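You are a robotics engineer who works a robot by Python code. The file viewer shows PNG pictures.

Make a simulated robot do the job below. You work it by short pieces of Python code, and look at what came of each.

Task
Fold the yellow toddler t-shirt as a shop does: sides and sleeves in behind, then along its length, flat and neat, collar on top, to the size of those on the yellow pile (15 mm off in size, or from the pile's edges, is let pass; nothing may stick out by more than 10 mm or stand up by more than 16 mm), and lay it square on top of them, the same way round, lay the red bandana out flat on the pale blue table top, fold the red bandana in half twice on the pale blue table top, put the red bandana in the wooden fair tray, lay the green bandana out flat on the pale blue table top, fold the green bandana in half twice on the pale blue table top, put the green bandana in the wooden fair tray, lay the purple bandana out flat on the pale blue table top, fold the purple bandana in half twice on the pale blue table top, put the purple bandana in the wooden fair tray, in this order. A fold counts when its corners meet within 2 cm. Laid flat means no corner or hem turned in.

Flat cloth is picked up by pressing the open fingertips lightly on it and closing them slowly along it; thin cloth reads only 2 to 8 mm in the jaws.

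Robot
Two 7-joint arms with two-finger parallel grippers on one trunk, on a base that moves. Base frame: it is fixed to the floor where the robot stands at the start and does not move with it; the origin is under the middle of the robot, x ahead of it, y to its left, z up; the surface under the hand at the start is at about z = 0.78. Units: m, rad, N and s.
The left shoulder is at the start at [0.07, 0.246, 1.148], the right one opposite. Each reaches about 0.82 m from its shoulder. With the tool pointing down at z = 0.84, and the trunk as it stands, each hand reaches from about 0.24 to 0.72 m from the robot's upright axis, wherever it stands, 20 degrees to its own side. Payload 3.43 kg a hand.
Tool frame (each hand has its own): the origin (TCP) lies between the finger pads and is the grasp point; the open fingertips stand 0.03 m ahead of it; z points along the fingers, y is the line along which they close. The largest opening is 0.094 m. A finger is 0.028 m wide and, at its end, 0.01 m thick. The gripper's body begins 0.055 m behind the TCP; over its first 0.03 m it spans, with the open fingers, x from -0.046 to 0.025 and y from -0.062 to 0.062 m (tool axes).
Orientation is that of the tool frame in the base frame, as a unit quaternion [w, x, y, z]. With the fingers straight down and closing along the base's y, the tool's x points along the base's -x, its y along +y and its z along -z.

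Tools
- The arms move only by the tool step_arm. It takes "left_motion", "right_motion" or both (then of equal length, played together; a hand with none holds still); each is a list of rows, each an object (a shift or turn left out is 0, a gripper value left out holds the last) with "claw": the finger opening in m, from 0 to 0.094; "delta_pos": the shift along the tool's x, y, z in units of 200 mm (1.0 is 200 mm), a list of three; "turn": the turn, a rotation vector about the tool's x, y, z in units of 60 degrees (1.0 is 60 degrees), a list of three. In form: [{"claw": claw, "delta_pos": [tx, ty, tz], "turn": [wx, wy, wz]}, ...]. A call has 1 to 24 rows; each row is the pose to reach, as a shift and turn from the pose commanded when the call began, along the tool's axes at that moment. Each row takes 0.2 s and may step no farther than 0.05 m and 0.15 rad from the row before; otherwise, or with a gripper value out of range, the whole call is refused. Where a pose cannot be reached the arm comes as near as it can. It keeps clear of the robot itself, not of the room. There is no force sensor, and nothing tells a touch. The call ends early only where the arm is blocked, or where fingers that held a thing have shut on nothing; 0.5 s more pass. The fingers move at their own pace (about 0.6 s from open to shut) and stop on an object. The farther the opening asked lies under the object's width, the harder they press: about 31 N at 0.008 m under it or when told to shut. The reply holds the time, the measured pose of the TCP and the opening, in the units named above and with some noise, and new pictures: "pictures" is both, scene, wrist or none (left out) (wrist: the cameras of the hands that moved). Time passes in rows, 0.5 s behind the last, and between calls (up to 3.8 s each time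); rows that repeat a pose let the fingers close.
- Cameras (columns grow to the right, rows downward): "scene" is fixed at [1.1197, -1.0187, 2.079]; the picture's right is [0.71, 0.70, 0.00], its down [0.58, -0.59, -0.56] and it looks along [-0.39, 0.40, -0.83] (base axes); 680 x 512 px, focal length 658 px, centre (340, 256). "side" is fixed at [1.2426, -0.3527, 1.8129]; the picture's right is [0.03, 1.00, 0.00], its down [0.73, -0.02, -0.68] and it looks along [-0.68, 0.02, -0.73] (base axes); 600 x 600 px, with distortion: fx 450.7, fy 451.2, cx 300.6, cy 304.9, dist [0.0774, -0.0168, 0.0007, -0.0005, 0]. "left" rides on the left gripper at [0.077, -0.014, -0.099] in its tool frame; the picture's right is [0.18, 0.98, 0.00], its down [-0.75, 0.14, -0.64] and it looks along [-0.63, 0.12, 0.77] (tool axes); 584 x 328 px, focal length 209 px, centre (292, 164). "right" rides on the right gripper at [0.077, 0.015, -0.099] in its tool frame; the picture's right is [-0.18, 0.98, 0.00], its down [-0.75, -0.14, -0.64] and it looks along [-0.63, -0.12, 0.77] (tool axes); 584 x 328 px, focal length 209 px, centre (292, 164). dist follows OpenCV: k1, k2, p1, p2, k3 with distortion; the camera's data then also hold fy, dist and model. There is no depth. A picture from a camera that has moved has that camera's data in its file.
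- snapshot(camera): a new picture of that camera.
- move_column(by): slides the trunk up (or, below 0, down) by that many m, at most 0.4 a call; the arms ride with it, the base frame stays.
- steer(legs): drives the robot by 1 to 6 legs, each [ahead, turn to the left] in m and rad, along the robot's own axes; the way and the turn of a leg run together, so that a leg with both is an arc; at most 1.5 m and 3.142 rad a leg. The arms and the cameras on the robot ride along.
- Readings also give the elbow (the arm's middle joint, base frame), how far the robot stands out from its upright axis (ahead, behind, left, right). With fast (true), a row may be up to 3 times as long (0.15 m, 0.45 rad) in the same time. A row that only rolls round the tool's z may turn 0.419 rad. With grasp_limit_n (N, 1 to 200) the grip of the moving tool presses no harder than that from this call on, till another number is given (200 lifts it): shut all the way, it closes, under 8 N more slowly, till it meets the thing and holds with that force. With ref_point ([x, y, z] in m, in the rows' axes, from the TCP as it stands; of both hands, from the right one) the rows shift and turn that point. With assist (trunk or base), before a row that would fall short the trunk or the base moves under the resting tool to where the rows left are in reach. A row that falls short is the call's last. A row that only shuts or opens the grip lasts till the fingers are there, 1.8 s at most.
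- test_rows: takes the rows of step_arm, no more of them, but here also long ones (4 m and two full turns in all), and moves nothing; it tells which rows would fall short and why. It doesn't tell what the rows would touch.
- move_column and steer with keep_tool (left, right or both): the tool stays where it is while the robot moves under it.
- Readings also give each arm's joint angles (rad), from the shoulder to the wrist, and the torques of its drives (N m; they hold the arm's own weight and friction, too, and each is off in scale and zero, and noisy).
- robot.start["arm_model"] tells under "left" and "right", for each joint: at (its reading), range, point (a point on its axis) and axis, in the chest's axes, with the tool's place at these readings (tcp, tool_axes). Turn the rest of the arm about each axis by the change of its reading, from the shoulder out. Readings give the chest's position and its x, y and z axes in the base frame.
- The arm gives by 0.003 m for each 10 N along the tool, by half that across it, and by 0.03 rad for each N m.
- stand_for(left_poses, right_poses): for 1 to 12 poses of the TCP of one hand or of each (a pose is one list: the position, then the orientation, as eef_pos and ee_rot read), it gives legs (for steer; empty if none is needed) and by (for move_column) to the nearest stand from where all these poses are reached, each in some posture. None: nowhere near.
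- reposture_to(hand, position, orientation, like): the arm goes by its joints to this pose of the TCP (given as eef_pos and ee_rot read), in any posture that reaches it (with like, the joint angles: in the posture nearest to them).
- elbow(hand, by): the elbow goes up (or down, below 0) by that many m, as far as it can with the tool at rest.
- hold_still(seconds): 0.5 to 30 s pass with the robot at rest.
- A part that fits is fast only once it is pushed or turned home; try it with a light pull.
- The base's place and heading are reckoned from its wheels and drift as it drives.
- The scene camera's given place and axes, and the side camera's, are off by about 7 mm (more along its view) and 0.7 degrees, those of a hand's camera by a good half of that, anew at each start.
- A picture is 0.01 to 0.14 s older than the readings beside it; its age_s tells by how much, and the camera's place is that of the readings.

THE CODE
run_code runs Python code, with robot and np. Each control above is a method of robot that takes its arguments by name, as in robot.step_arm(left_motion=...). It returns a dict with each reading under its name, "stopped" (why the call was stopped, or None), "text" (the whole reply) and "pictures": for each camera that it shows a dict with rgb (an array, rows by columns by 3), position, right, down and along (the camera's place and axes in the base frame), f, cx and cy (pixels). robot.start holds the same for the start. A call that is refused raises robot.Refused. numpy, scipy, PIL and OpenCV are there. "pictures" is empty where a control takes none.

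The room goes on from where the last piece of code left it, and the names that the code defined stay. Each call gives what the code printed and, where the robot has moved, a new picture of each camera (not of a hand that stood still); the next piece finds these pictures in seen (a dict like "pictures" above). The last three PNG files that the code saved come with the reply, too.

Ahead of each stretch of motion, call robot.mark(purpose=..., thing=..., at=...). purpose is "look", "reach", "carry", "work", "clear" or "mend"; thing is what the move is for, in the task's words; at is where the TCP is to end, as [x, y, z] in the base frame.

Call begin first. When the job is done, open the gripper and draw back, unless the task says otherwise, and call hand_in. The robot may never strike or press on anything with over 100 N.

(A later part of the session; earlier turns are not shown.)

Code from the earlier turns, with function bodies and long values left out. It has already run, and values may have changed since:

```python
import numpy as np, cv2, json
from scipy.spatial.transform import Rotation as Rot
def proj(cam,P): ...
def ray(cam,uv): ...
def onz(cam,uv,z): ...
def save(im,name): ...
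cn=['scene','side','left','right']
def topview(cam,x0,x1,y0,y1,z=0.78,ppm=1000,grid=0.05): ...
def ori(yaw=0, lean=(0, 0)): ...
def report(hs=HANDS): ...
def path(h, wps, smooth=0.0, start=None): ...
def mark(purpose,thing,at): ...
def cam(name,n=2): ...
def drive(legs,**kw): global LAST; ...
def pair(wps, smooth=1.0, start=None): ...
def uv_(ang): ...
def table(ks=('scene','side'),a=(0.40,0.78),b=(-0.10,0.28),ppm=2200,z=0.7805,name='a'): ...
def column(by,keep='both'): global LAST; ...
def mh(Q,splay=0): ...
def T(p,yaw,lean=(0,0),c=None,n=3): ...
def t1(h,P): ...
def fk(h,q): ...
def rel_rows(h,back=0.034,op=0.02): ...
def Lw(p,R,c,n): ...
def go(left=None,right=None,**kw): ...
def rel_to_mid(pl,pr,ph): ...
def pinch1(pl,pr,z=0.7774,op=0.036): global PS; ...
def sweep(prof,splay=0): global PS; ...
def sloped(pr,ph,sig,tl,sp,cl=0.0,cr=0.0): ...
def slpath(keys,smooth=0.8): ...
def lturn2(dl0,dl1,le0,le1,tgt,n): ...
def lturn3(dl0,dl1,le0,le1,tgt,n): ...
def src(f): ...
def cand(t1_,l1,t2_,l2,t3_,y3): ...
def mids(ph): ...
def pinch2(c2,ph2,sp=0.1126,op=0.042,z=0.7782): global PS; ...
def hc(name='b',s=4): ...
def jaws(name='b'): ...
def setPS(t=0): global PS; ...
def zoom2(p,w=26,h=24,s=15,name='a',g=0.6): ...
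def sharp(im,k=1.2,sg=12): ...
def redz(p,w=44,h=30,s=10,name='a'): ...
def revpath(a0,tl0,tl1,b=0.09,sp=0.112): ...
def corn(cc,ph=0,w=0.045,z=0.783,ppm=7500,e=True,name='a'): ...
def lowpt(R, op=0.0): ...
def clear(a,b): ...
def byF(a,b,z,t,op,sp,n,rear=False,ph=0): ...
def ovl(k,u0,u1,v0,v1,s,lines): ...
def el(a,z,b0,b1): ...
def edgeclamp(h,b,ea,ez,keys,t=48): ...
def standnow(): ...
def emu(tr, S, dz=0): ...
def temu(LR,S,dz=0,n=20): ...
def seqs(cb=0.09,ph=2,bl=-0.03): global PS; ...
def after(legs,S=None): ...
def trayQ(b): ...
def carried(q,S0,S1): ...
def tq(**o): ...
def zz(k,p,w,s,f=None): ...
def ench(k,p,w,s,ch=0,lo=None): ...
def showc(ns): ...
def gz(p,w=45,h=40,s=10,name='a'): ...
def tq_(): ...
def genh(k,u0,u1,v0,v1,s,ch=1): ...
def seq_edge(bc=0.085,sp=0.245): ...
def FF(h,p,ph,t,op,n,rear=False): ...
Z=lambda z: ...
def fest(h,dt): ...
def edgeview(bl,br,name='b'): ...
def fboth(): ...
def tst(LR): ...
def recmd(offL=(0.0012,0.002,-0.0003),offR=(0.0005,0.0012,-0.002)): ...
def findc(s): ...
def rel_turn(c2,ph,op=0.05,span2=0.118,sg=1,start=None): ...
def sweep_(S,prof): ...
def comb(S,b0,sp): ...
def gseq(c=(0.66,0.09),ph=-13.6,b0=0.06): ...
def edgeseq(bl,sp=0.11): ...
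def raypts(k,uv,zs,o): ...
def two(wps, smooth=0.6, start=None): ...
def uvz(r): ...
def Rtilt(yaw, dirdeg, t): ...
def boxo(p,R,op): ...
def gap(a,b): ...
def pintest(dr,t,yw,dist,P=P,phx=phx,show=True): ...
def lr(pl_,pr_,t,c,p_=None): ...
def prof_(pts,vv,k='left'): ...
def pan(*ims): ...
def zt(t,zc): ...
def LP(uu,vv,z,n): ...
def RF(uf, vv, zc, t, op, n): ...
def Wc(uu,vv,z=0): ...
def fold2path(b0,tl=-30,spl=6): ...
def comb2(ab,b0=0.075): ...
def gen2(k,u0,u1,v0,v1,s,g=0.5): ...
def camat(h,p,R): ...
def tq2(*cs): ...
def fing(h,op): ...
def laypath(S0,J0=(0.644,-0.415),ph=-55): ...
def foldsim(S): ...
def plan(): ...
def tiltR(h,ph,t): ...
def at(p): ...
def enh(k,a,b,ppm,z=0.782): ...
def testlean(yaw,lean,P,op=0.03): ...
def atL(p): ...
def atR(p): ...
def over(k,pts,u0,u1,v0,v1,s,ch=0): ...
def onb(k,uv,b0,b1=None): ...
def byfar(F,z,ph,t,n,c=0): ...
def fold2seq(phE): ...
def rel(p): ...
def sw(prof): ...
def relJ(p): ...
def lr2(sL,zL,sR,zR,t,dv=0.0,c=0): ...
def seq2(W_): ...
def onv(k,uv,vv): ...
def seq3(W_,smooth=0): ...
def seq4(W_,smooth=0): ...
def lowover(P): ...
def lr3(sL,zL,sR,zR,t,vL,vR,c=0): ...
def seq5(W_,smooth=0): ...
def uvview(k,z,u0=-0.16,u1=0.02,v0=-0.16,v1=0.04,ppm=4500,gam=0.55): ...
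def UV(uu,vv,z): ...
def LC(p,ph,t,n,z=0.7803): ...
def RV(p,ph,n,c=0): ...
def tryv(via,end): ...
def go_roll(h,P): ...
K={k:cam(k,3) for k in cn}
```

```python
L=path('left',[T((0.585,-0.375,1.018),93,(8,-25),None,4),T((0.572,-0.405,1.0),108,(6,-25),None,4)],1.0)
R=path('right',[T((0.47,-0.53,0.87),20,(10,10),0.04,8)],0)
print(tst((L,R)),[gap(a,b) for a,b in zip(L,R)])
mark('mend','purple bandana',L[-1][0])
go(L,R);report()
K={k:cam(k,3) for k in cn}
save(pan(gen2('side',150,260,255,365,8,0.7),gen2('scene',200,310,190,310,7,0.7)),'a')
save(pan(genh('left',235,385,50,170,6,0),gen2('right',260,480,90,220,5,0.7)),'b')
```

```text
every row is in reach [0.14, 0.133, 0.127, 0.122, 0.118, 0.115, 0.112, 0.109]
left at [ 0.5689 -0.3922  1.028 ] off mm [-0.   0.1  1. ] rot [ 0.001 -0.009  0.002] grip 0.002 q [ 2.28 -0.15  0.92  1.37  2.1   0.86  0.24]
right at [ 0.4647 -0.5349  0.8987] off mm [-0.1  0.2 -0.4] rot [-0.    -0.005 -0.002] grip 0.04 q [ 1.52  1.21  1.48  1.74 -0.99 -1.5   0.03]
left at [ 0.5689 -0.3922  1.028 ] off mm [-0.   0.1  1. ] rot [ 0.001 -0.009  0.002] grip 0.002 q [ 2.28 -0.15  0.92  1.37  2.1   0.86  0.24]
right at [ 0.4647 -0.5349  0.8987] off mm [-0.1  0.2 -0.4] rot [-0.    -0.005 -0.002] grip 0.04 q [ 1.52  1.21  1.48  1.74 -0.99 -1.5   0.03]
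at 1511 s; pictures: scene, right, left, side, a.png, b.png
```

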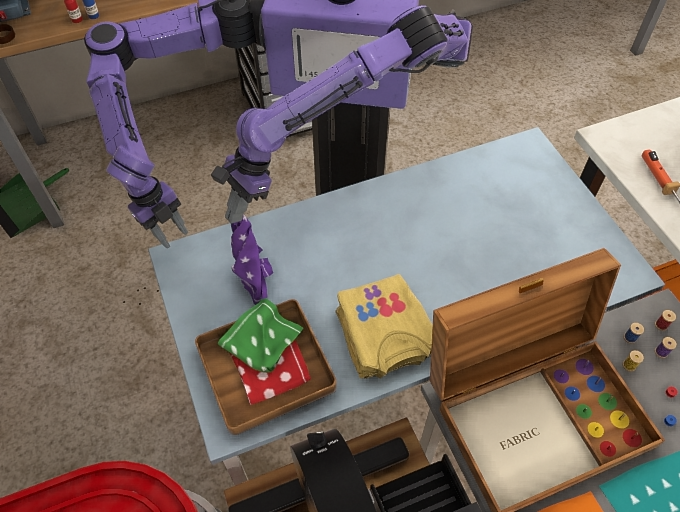

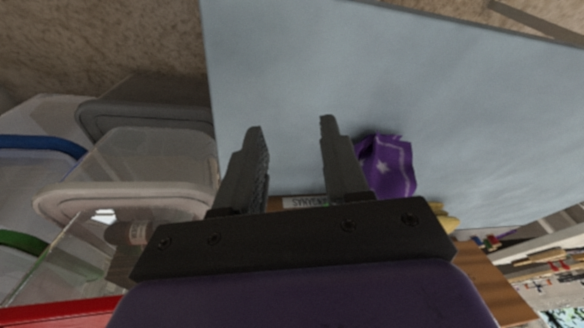

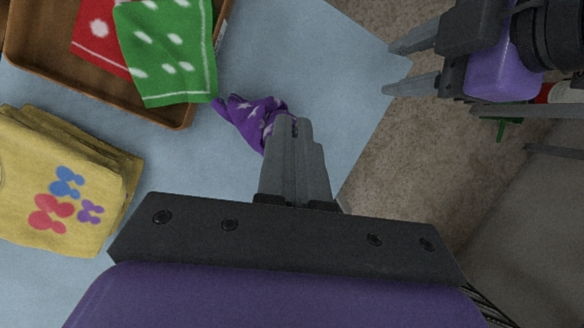

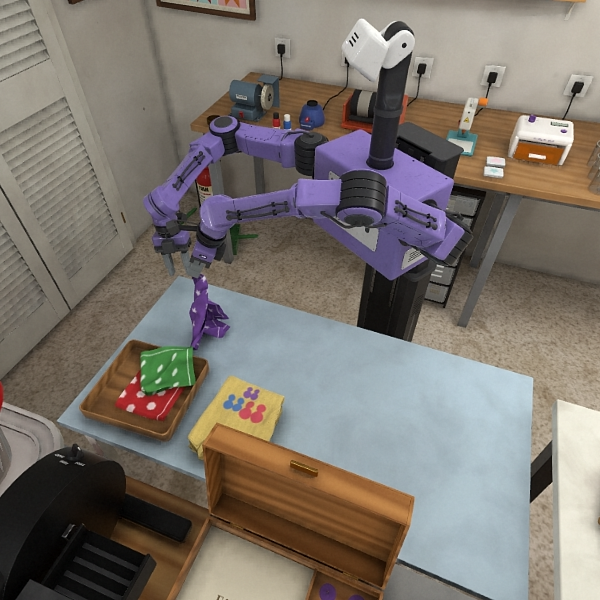

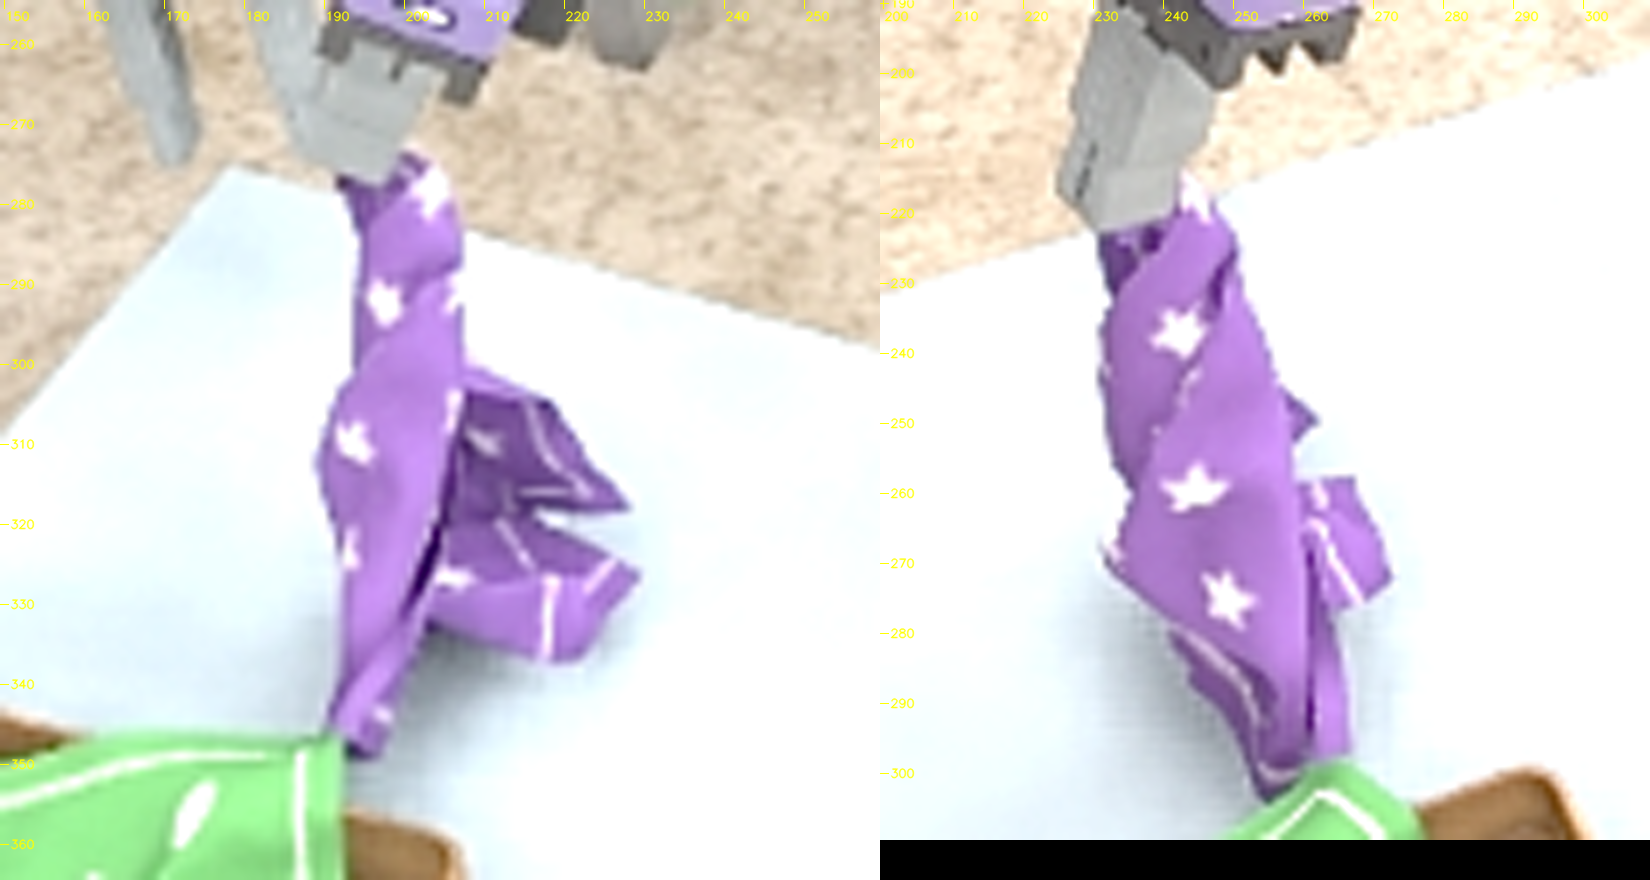

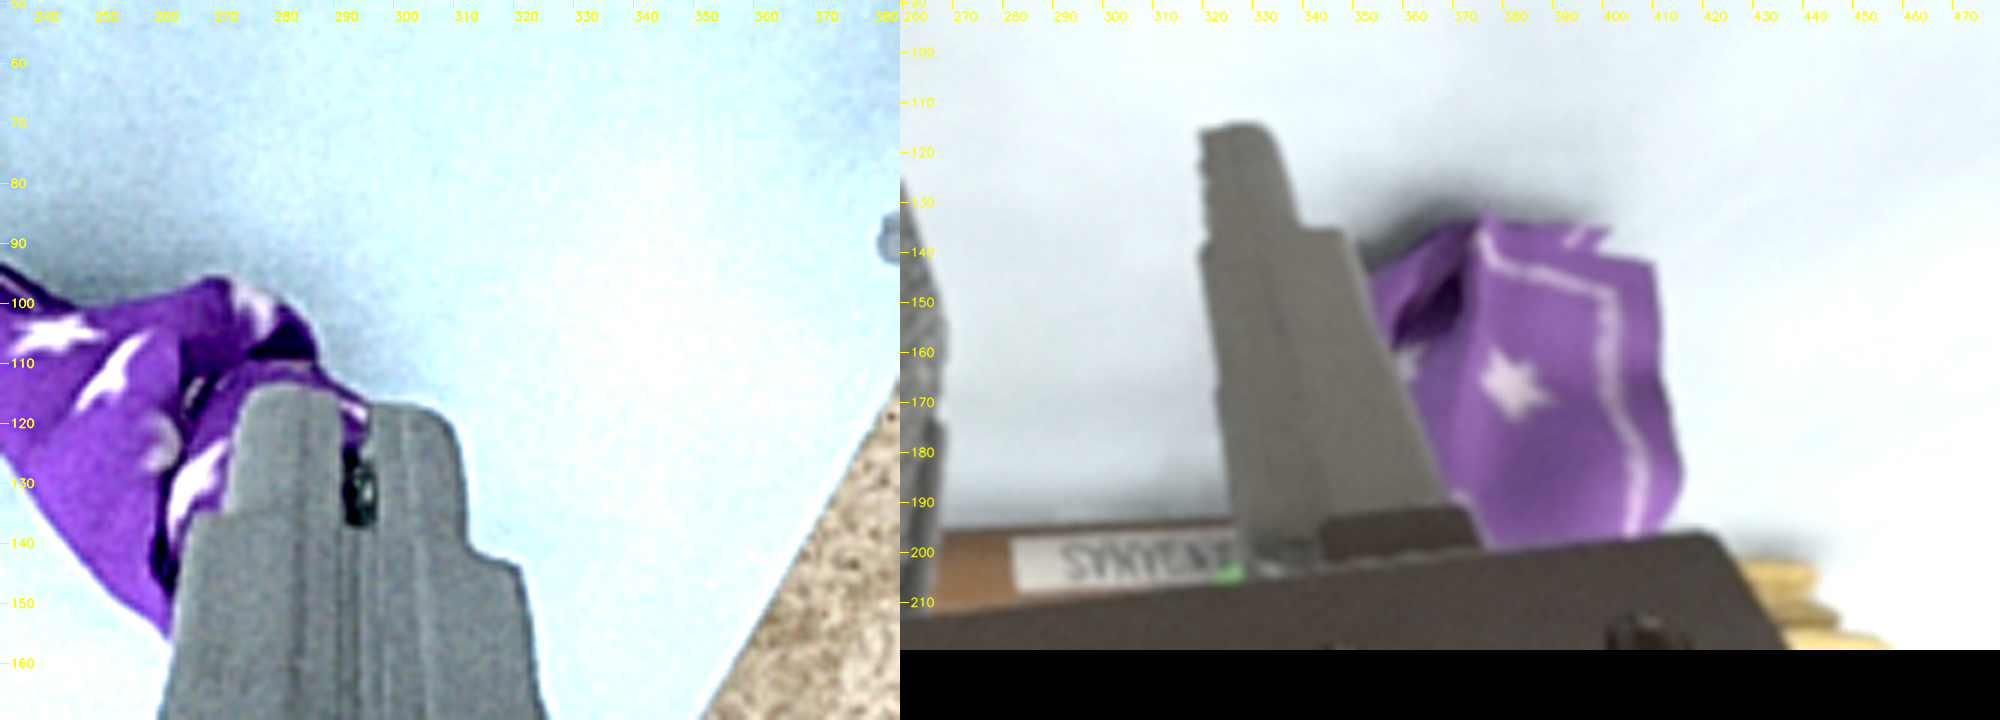

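```python
print('Pc',tq(side=(228.3,318),scene=(262,249.7),right=(410.3,142.3)))
print('wl corner',tq(side=(223,316),right=(401.5,149)))
print('edge up',tq(side=(218.6,304.5),right=(416,185)))
print('bottom',tq(side=(216,318.3),right=(393,139)))
print('Pd?',tq(side=(229.5,326.5),scene=(267.3,257.8)),tq(side=(229.5,326.5),right=(402,135)),tq(side=(222,337),scene=(272.5,272)))
for uv in [(377,131),(376,140),(373,165),(381,167)]:
    r=ray(K['right'],np.array(uv,float));r/=np.linalg.norm(r);print(uv,[np.round(K['right']['position']+r*d,3) for d in (0.27,0.29,0.31)])
print(K['right']['position'],K['side']['position'],K['scene']['position'])
```

```text
Pc (array([ 0.5336, -0.3447,  0.8052]), [0.8, 0.6, 0.4])
wl corner (array([ 0.5385, -0.3593,  0.813 ]), [0.1, 0.1])
edge up (array([ 0.5439, -0.3637,  0.866 ]), [0.4, 0.4])
bottom (array([ 0.5381, -0.3758,  0.8001]), [8.3, 8.3])
Pd? (array([ 0.5468, -0.3372,  0.7846]), [0.5, 0.5]) (array([ 0.5434, -0.3386,  0.7801]), [1.1, 1.1]) (array([ 0.5905, -0.3386,  0.7855]), [0.6, 0.6])
(377, 131) [array([ 0.513, -0.408,  0.81 ]), array([ 0.524, -0.397,  0.797]), array([ 0.534, -0.386,  0.784])]
(376, 140) [array([ 0.521, -0.408,  0.817]), array([ 0.532, -0.397,  0.805]), array([ 0.543, -0.386,  0.792])]
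(373, 165) [array([ 0.542, -0.41 ,  0.838]), array([ 0.555, -0.399,  0.827]), array([ 0.568, -0.387,  0.817])]
(381, 167) [array([ 0.54 , -0.403,  0.843]), array([ 0.552, -0.391,  0.833]), array([ 0.565, -0.379,  0.822])]
[ 0.37018941 -0.56190118  0.97968961] [1.27290182 0.16590556 1.80991682] [ 1.43328063 -0.50109964  2.08319963]
at 1511 s; pictures: none, as the robot has not moved
```

```python
L=path('left',[T((0.569,-0.405,0.976),108,(6,-25),None,3),T((0.592,-0.405,0.958),108,(2,-25),None,3),T((0.614,-0.405,0.928),108,(-4,-25),None,4)],0.7)
R=path('right',[T((0.485,-0.40,0.835),0,(25,0),0.038,10)],0)
print(tst((L,R)),[gap(a,b) for a,b in zip(L,R)])
mark('mend','purple bandana',L[-1][0])
go(L,R)
K={k:cam(k,3) for k in cn}
save(pan(gen2('side',160,260,275,365,9,0.7),gen2('scene',210,300,210,310,8,0.7)),'a')
save(pan(gen2('left',205,385,50,190,5,0.7),gen2('right',200,420,60,210,5,0.7)),'b')
```

```text
every row is in reach [0.097, 0.085, 0.076, 0.073, 0.072, 0.071, 0.07, 0.071, 0.074, 0.08]
left at [ 0.6168 -0.3914  0.9566] off mm [0.8 0.9 1.5] rot [ 0.001 -0.008  0.011] grip 0.002 q [ 1.99 -0.06  0.93  1.21  2.13  0.87 -0.  ]
right at [ 0.473  -0.3993  0.8619] off mm [ 0.7  0.7 -0.3] rot [-0.001 -0.002 -0.004] grip 0.04 q [ 1.41  1.23  1.39  2.24 -1.77 -1.15  0.92]
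at 1513 s; pictures: scene, right, left, side, a.png, b.png
```

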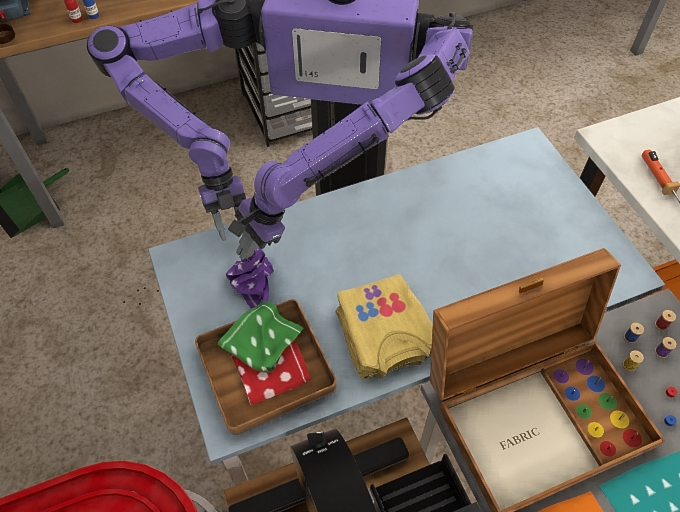

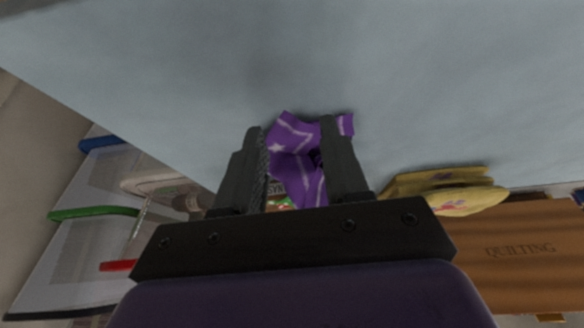

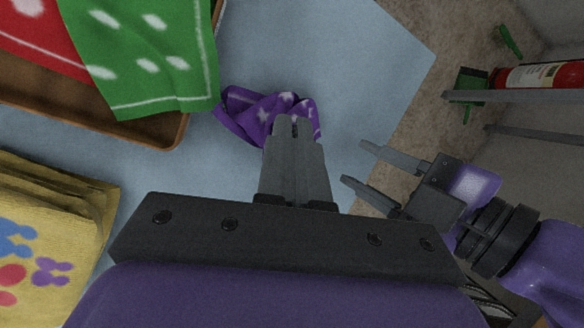

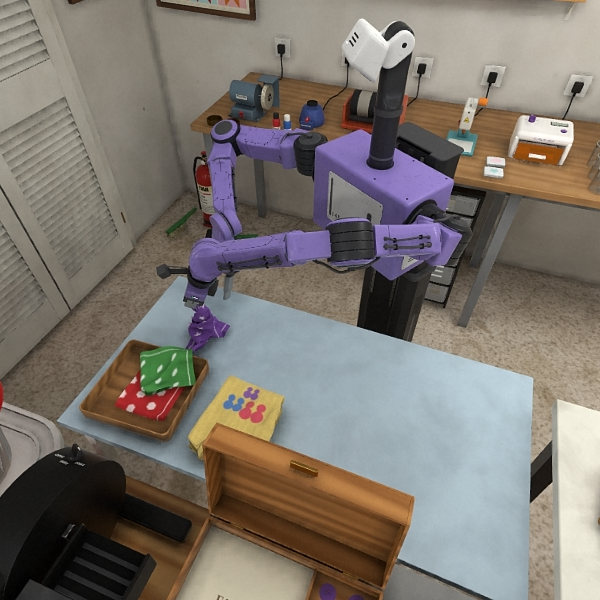

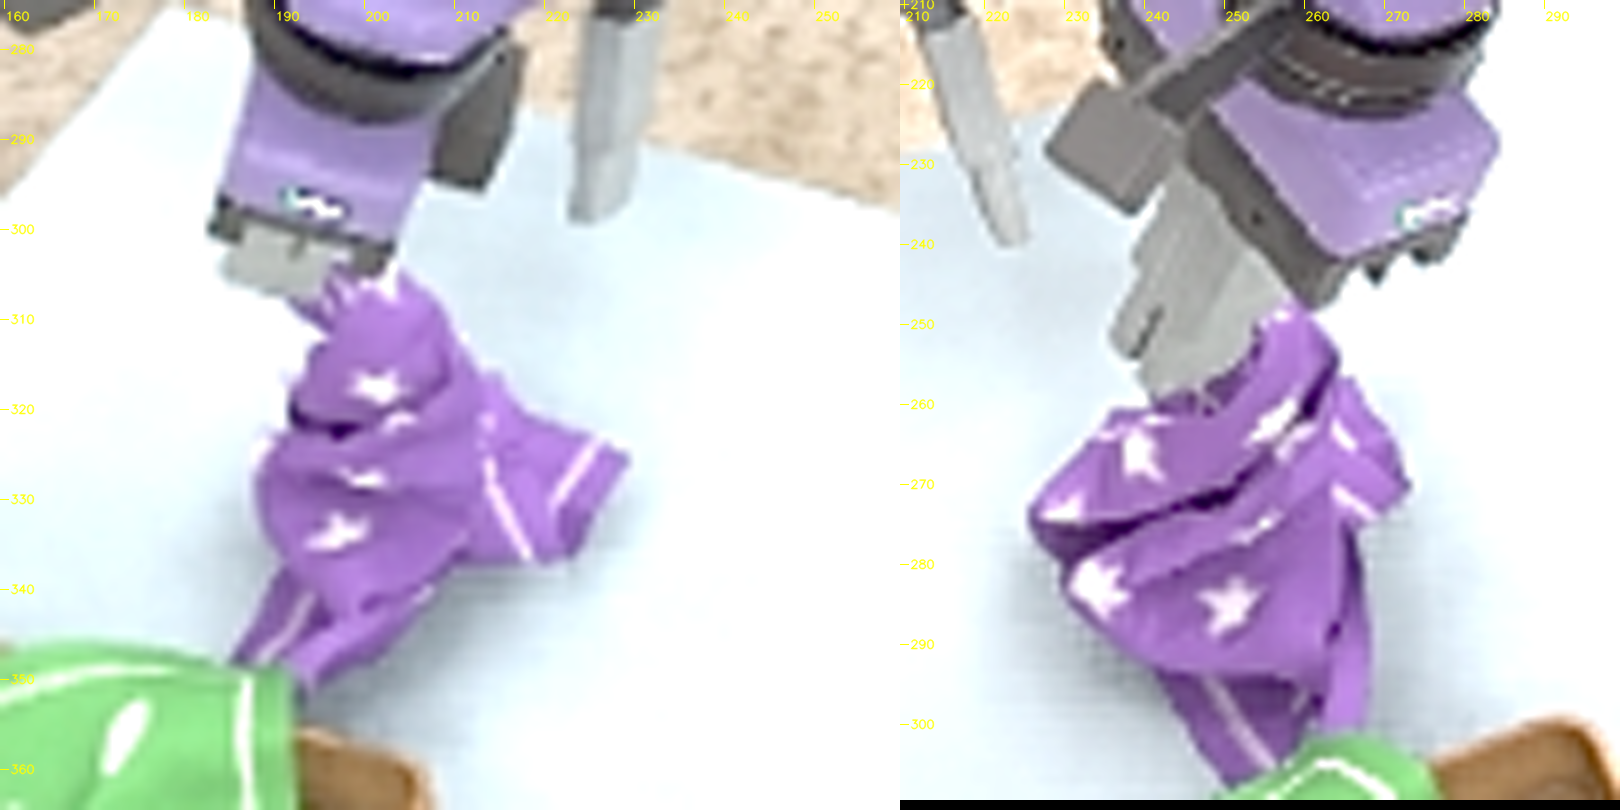

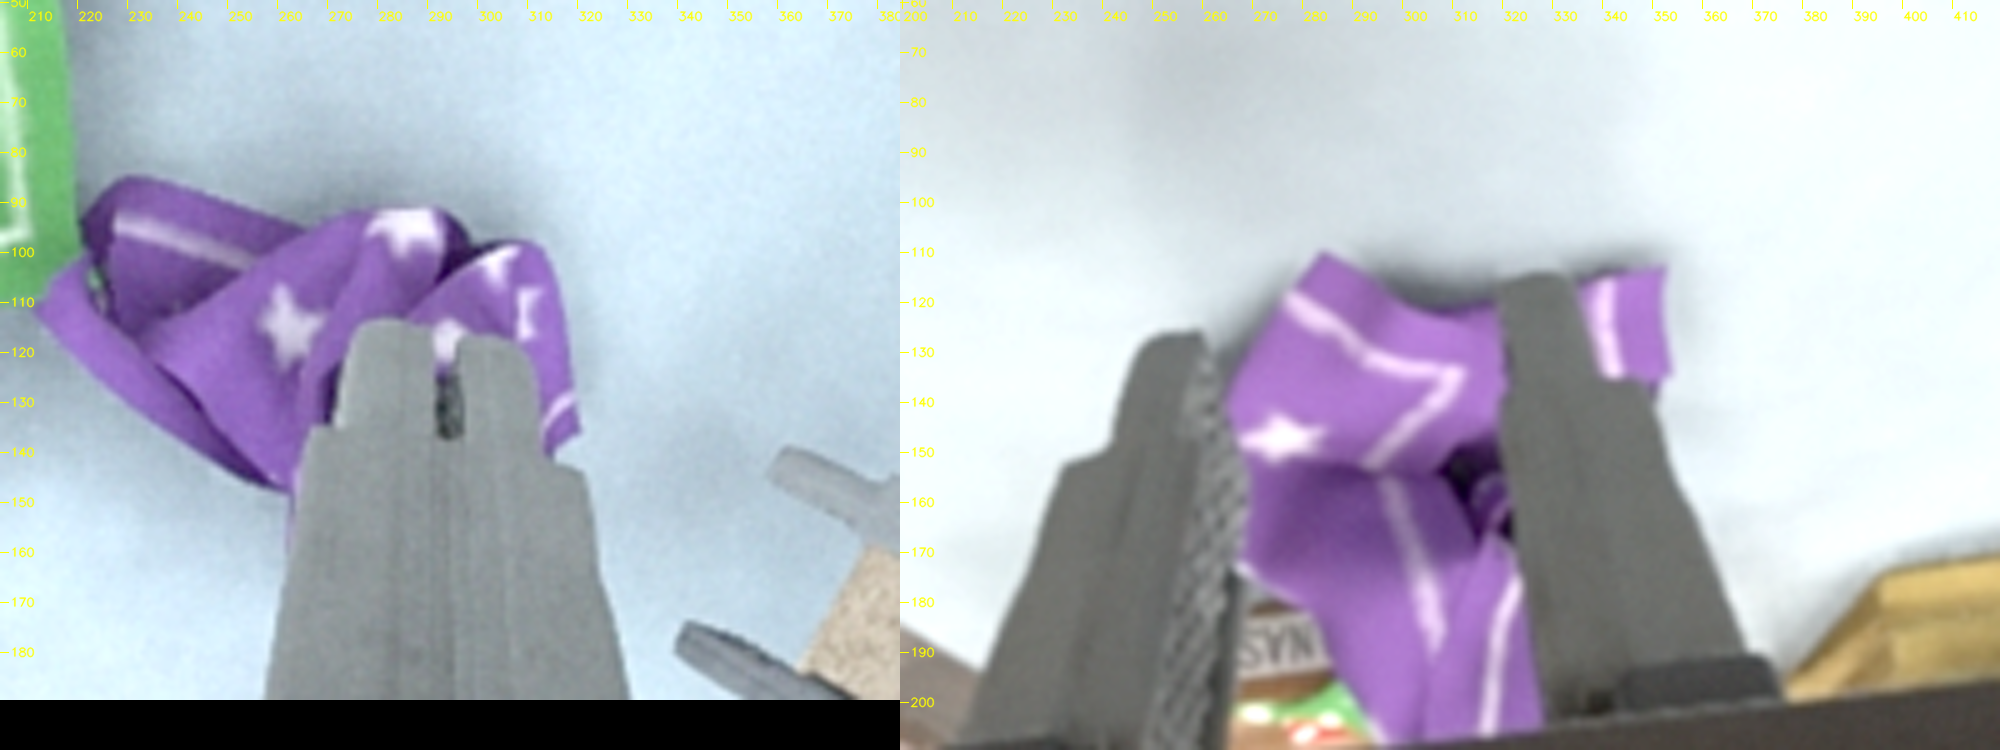

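```python
print(tq(side=(229.3,325.6),right=(352.5,113)),tq(side=(215,315.5),right=(284,110)),tq(left=(320.5,136),right=(284,110)))
save(pan(topview(K['right'],0.51,0.64,-0.45,-0.31,0.784,6000,0.01),genh('right',260,360,100,180,10,0)),'a')
save(pan(topview(K['side'],0.51,0.64,-0.45,-0.31,0.784,6000,0.01),genh('side',200,240,305,345,20,0)),'b')
```

```text
(array([ 0.5424, -0.34  ,  0.7818]), [0.6, 0.6]) (array([ 0.5205, -0.4045,  0.7795]), [3.6, 3.6]) (array([ 0.5227, -0.4089,  0.7794]), [0.9, 0.9])
at 1513 s; pictures: a.png, b.png
```

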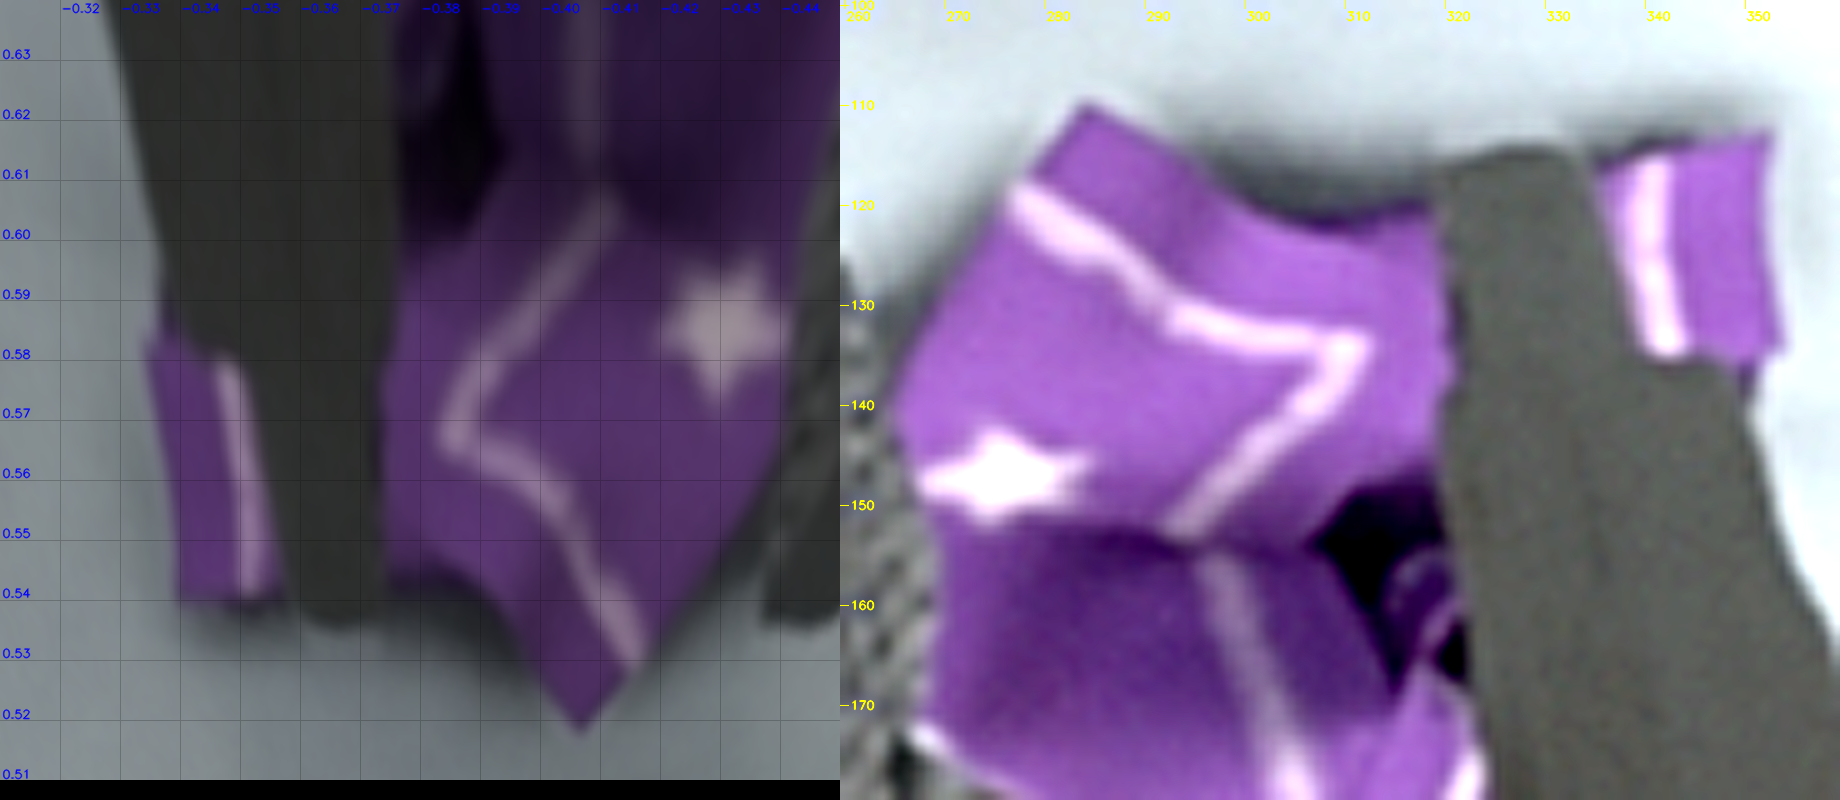

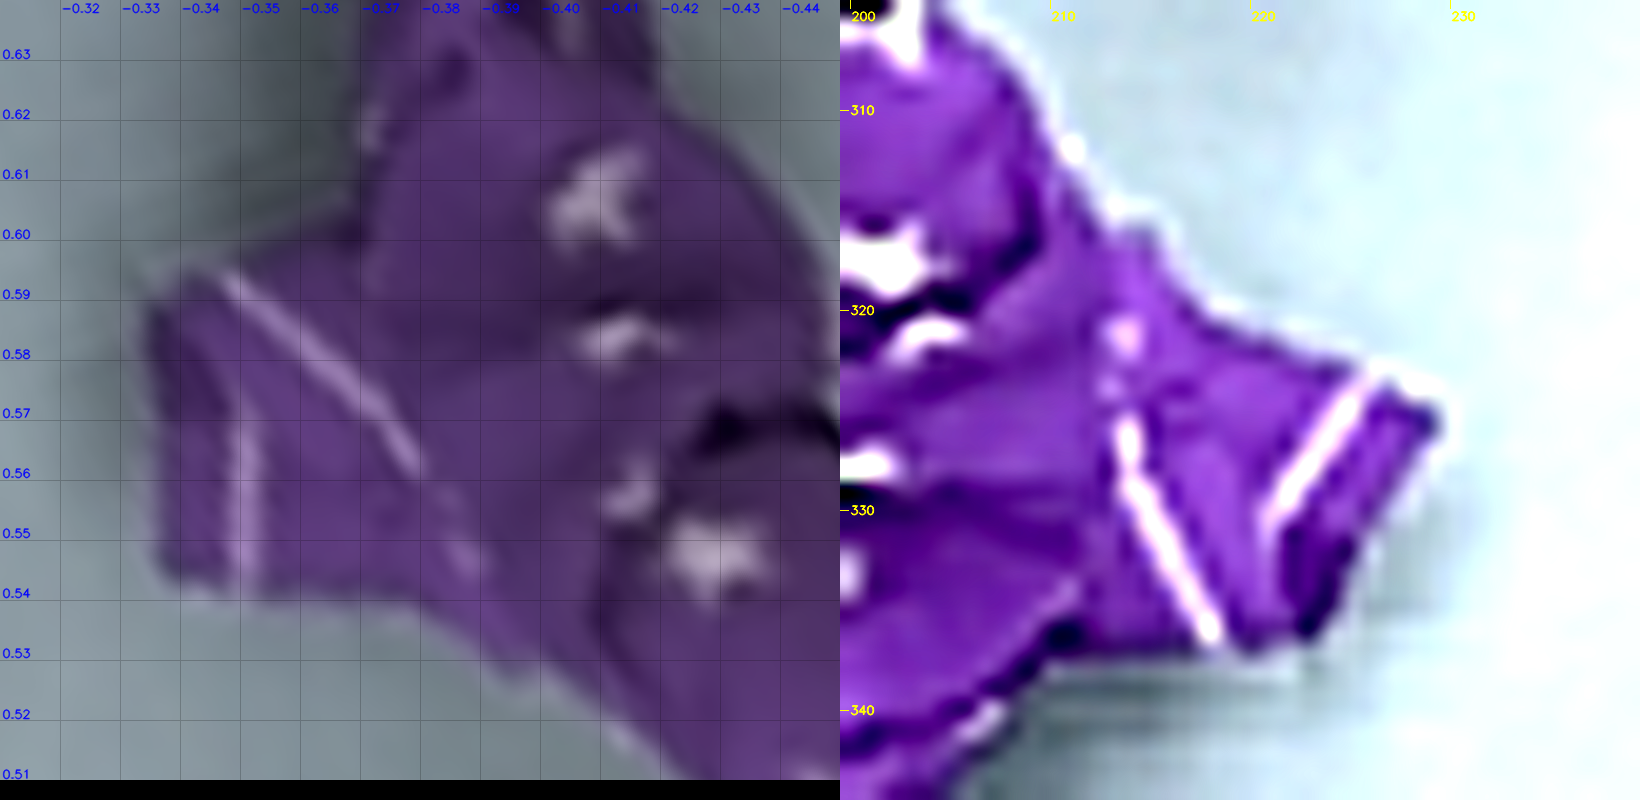

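```python
L=path('left',[T((0.588,-0.41,0.975),108,(2,-25),None,3),T((0.562,-0.415,0.988),108,(0,-25),None,2),T((0.54,-0.42,0.972),108,(-4,-25),None,3),T((0.545,-0.42,0.95),108,(-8,-25),None,3),T((0.565,-0.42,0.925),108,(-12,-25),None,3)],0.7)
R=path('right',[T((0.425,-0.41,0.835),0,(25,0),0.04,5),T((0.425,-0.41,0.835),0,(25,0),0.04,4),T((0.445,-0.41,0.825),0,(25,0),0.04,5)],0.7)
print(tst((L,R)),[gap(a,b) for a,b in zip(L,R)])
mark('mend','purple bandana',L[-1][0])
go(L,R)
K={k:cam(k,3) for k in cn}
save(pan(gen2('side',160,260,275,365,9,0.7),gen2('scene',210,300,210,310,8,0.7)),'a')
save(pan(topview(K['right'],0.46,0.60,-0.47,-0.32,0.784,6000,0.01),gen2('right',220,400,60,210,5,0.7)),'b')
```

```text
every row is in reach [0.086, 0.092, 0.098, 0.104, 0.107, 0.103, 0.096, 0.091, 0.088, 0.086, 0.084, 0.085, 0.086, 0.089]
left at [ 0.5723 -0.407   0.9529] off mm [1.3 0.4 1.3] rot [ 0.001 -0.006  0.01 ] grip 0.002 q [ 1.92 -0.09  1.    1.17  2.2   0.91 -0.05]
right at [ 0.4333 -0.4097  0.8516] off mm [ 1.   0.3 -0.6] rot [-0.001 -0.002 -0.004] grip 0.04 q [ 1.39  1.38  1.35  2.33 -1.82 -1.09  0.85]
at 1516 s; pictures: scene, right, left, side, a.png, b.png
```

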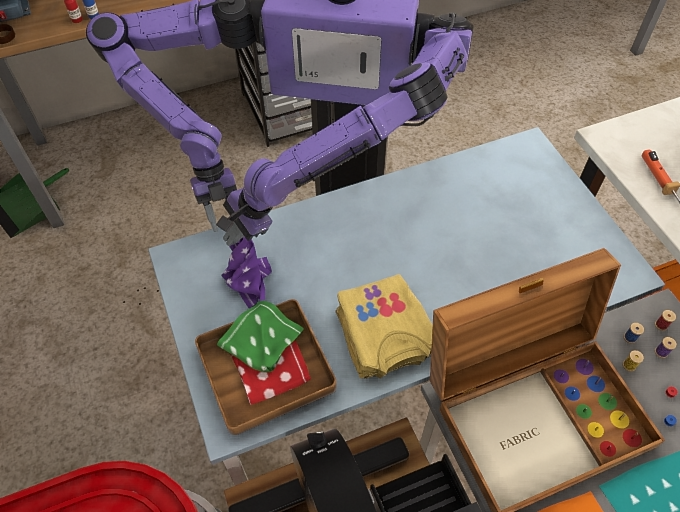

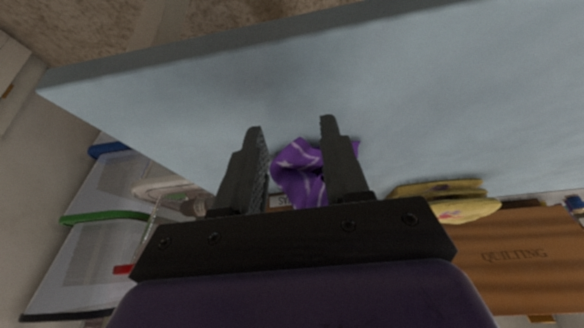

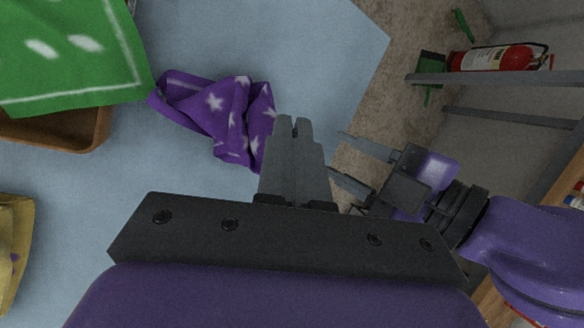

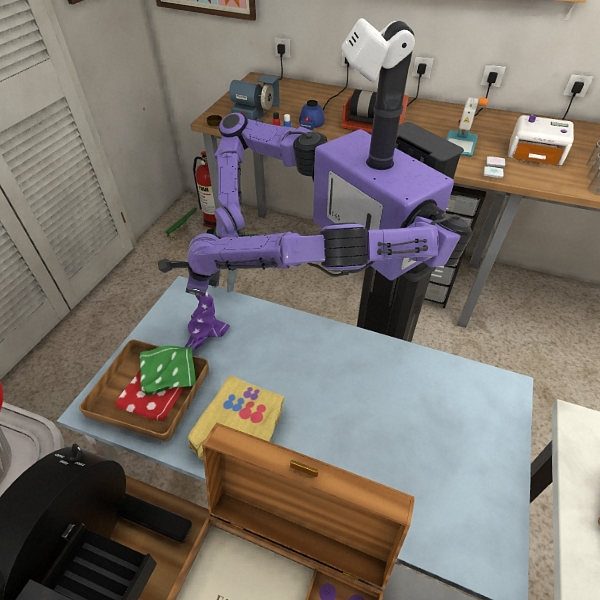

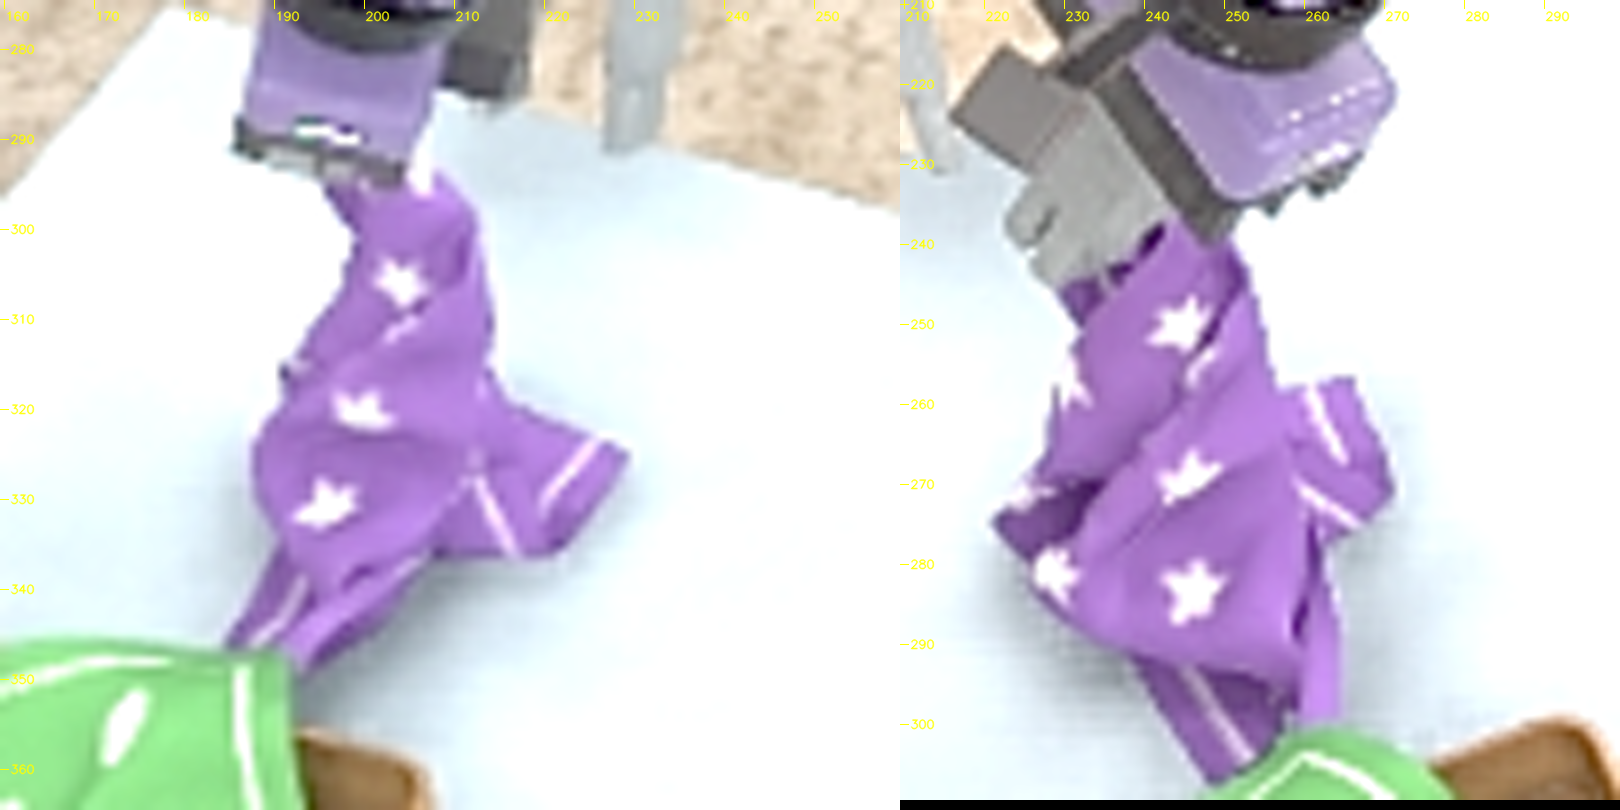

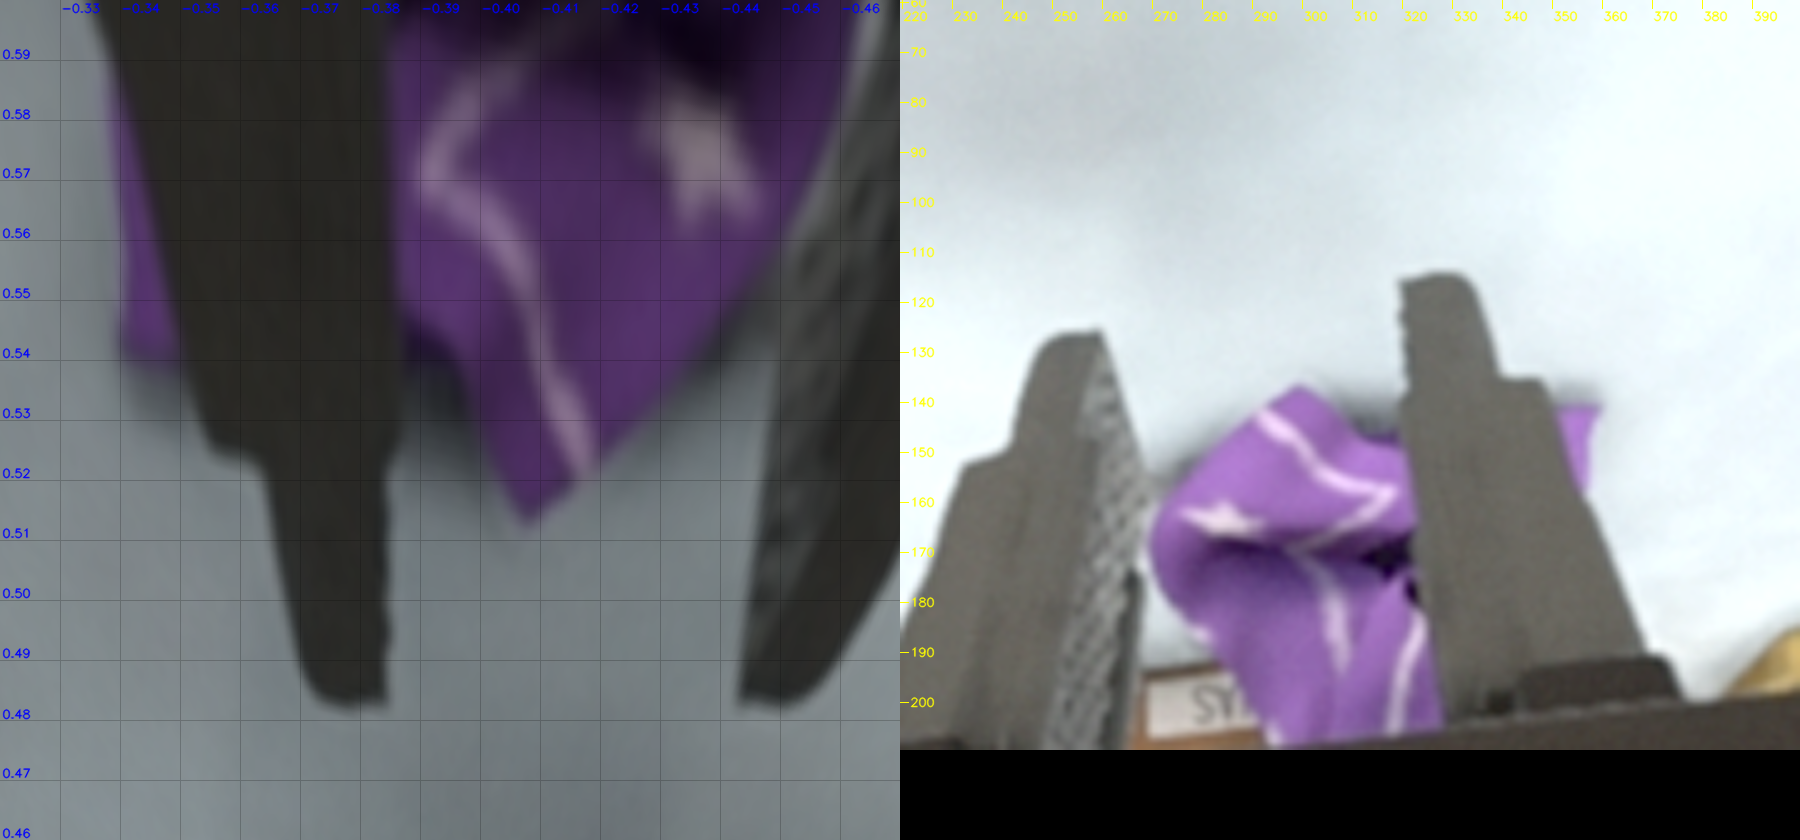

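```python
def dori(d,t,yawoff):
    u_,v_=uv_(d);return Rot.from_rotvec(-v_*np.radians(t)).as_matrix()@ori(d+yawoff)
for d in(-45,-60,-75):
  for t in(35,45,55,65):
    for yo in(-20,160):
        R_=dori(d,t,yo);P=path('right',[Lw((0.48,-0.33,0.85),dori(d,t*0.7,yo),0.05,14),Lw((0.55,-0.36,0.835),R_,0.05,6)])
        print(d,t,yo,t1('right',P)[:150])
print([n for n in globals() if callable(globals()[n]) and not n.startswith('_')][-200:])
```

```text
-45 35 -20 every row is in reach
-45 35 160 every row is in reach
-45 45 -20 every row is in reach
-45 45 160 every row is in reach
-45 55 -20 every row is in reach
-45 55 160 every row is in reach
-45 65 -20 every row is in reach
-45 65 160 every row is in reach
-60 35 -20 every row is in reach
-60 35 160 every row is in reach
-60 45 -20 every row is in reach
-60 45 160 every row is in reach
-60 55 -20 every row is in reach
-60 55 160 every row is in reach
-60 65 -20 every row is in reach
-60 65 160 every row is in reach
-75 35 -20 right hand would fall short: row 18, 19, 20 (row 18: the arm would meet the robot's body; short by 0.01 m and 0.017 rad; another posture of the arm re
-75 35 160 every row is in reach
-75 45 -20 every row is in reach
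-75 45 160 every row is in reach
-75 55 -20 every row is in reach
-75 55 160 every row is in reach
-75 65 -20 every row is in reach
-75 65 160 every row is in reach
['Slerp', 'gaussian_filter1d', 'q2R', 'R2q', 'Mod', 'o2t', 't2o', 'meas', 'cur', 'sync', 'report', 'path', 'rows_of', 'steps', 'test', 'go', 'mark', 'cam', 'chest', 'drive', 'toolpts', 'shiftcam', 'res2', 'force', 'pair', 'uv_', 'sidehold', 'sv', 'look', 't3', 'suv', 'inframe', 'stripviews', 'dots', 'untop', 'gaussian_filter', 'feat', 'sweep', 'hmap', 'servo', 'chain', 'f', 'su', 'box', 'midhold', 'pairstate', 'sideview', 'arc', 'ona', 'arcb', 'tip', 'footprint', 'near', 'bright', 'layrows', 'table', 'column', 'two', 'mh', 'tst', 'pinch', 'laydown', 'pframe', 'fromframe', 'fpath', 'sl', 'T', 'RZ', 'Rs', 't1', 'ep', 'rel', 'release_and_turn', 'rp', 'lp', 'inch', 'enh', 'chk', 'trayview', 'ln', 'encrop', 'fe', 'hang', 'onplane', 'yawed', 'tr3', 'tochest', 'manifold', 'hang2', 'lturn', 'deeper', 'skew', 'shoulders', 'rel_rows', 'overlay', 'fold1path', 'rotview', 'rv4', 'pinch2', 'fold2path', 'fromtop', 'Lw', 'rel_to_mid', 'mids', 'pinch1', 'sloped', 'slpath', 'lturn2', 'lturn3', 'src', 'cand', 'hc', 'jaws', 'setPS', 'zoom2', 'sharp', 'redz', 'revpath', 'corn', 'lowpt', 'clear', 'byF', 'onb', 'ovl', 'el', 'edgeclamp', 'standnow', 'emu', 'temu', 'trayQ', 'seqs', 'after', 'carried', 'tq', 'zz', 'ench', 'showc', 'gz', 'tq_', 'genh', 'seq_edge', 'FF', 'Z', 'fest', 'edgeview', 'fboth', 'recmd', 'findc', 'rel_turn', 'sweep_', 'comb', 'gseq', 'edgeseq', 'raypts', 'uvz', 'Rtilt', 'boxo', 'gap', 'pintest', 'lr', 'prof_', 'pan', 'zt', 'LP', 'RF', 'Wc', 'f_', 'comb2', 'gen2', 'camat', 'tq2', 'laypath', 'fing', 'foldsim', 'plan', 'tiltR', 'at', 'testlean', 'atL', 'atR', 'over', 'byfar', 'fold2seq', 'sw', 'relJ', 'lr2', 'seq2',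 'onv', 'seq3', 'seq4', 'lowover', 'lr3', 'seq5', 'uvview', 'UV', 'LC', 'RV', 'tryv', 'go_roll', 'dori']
at 1516 s; pictures: scene, side
```

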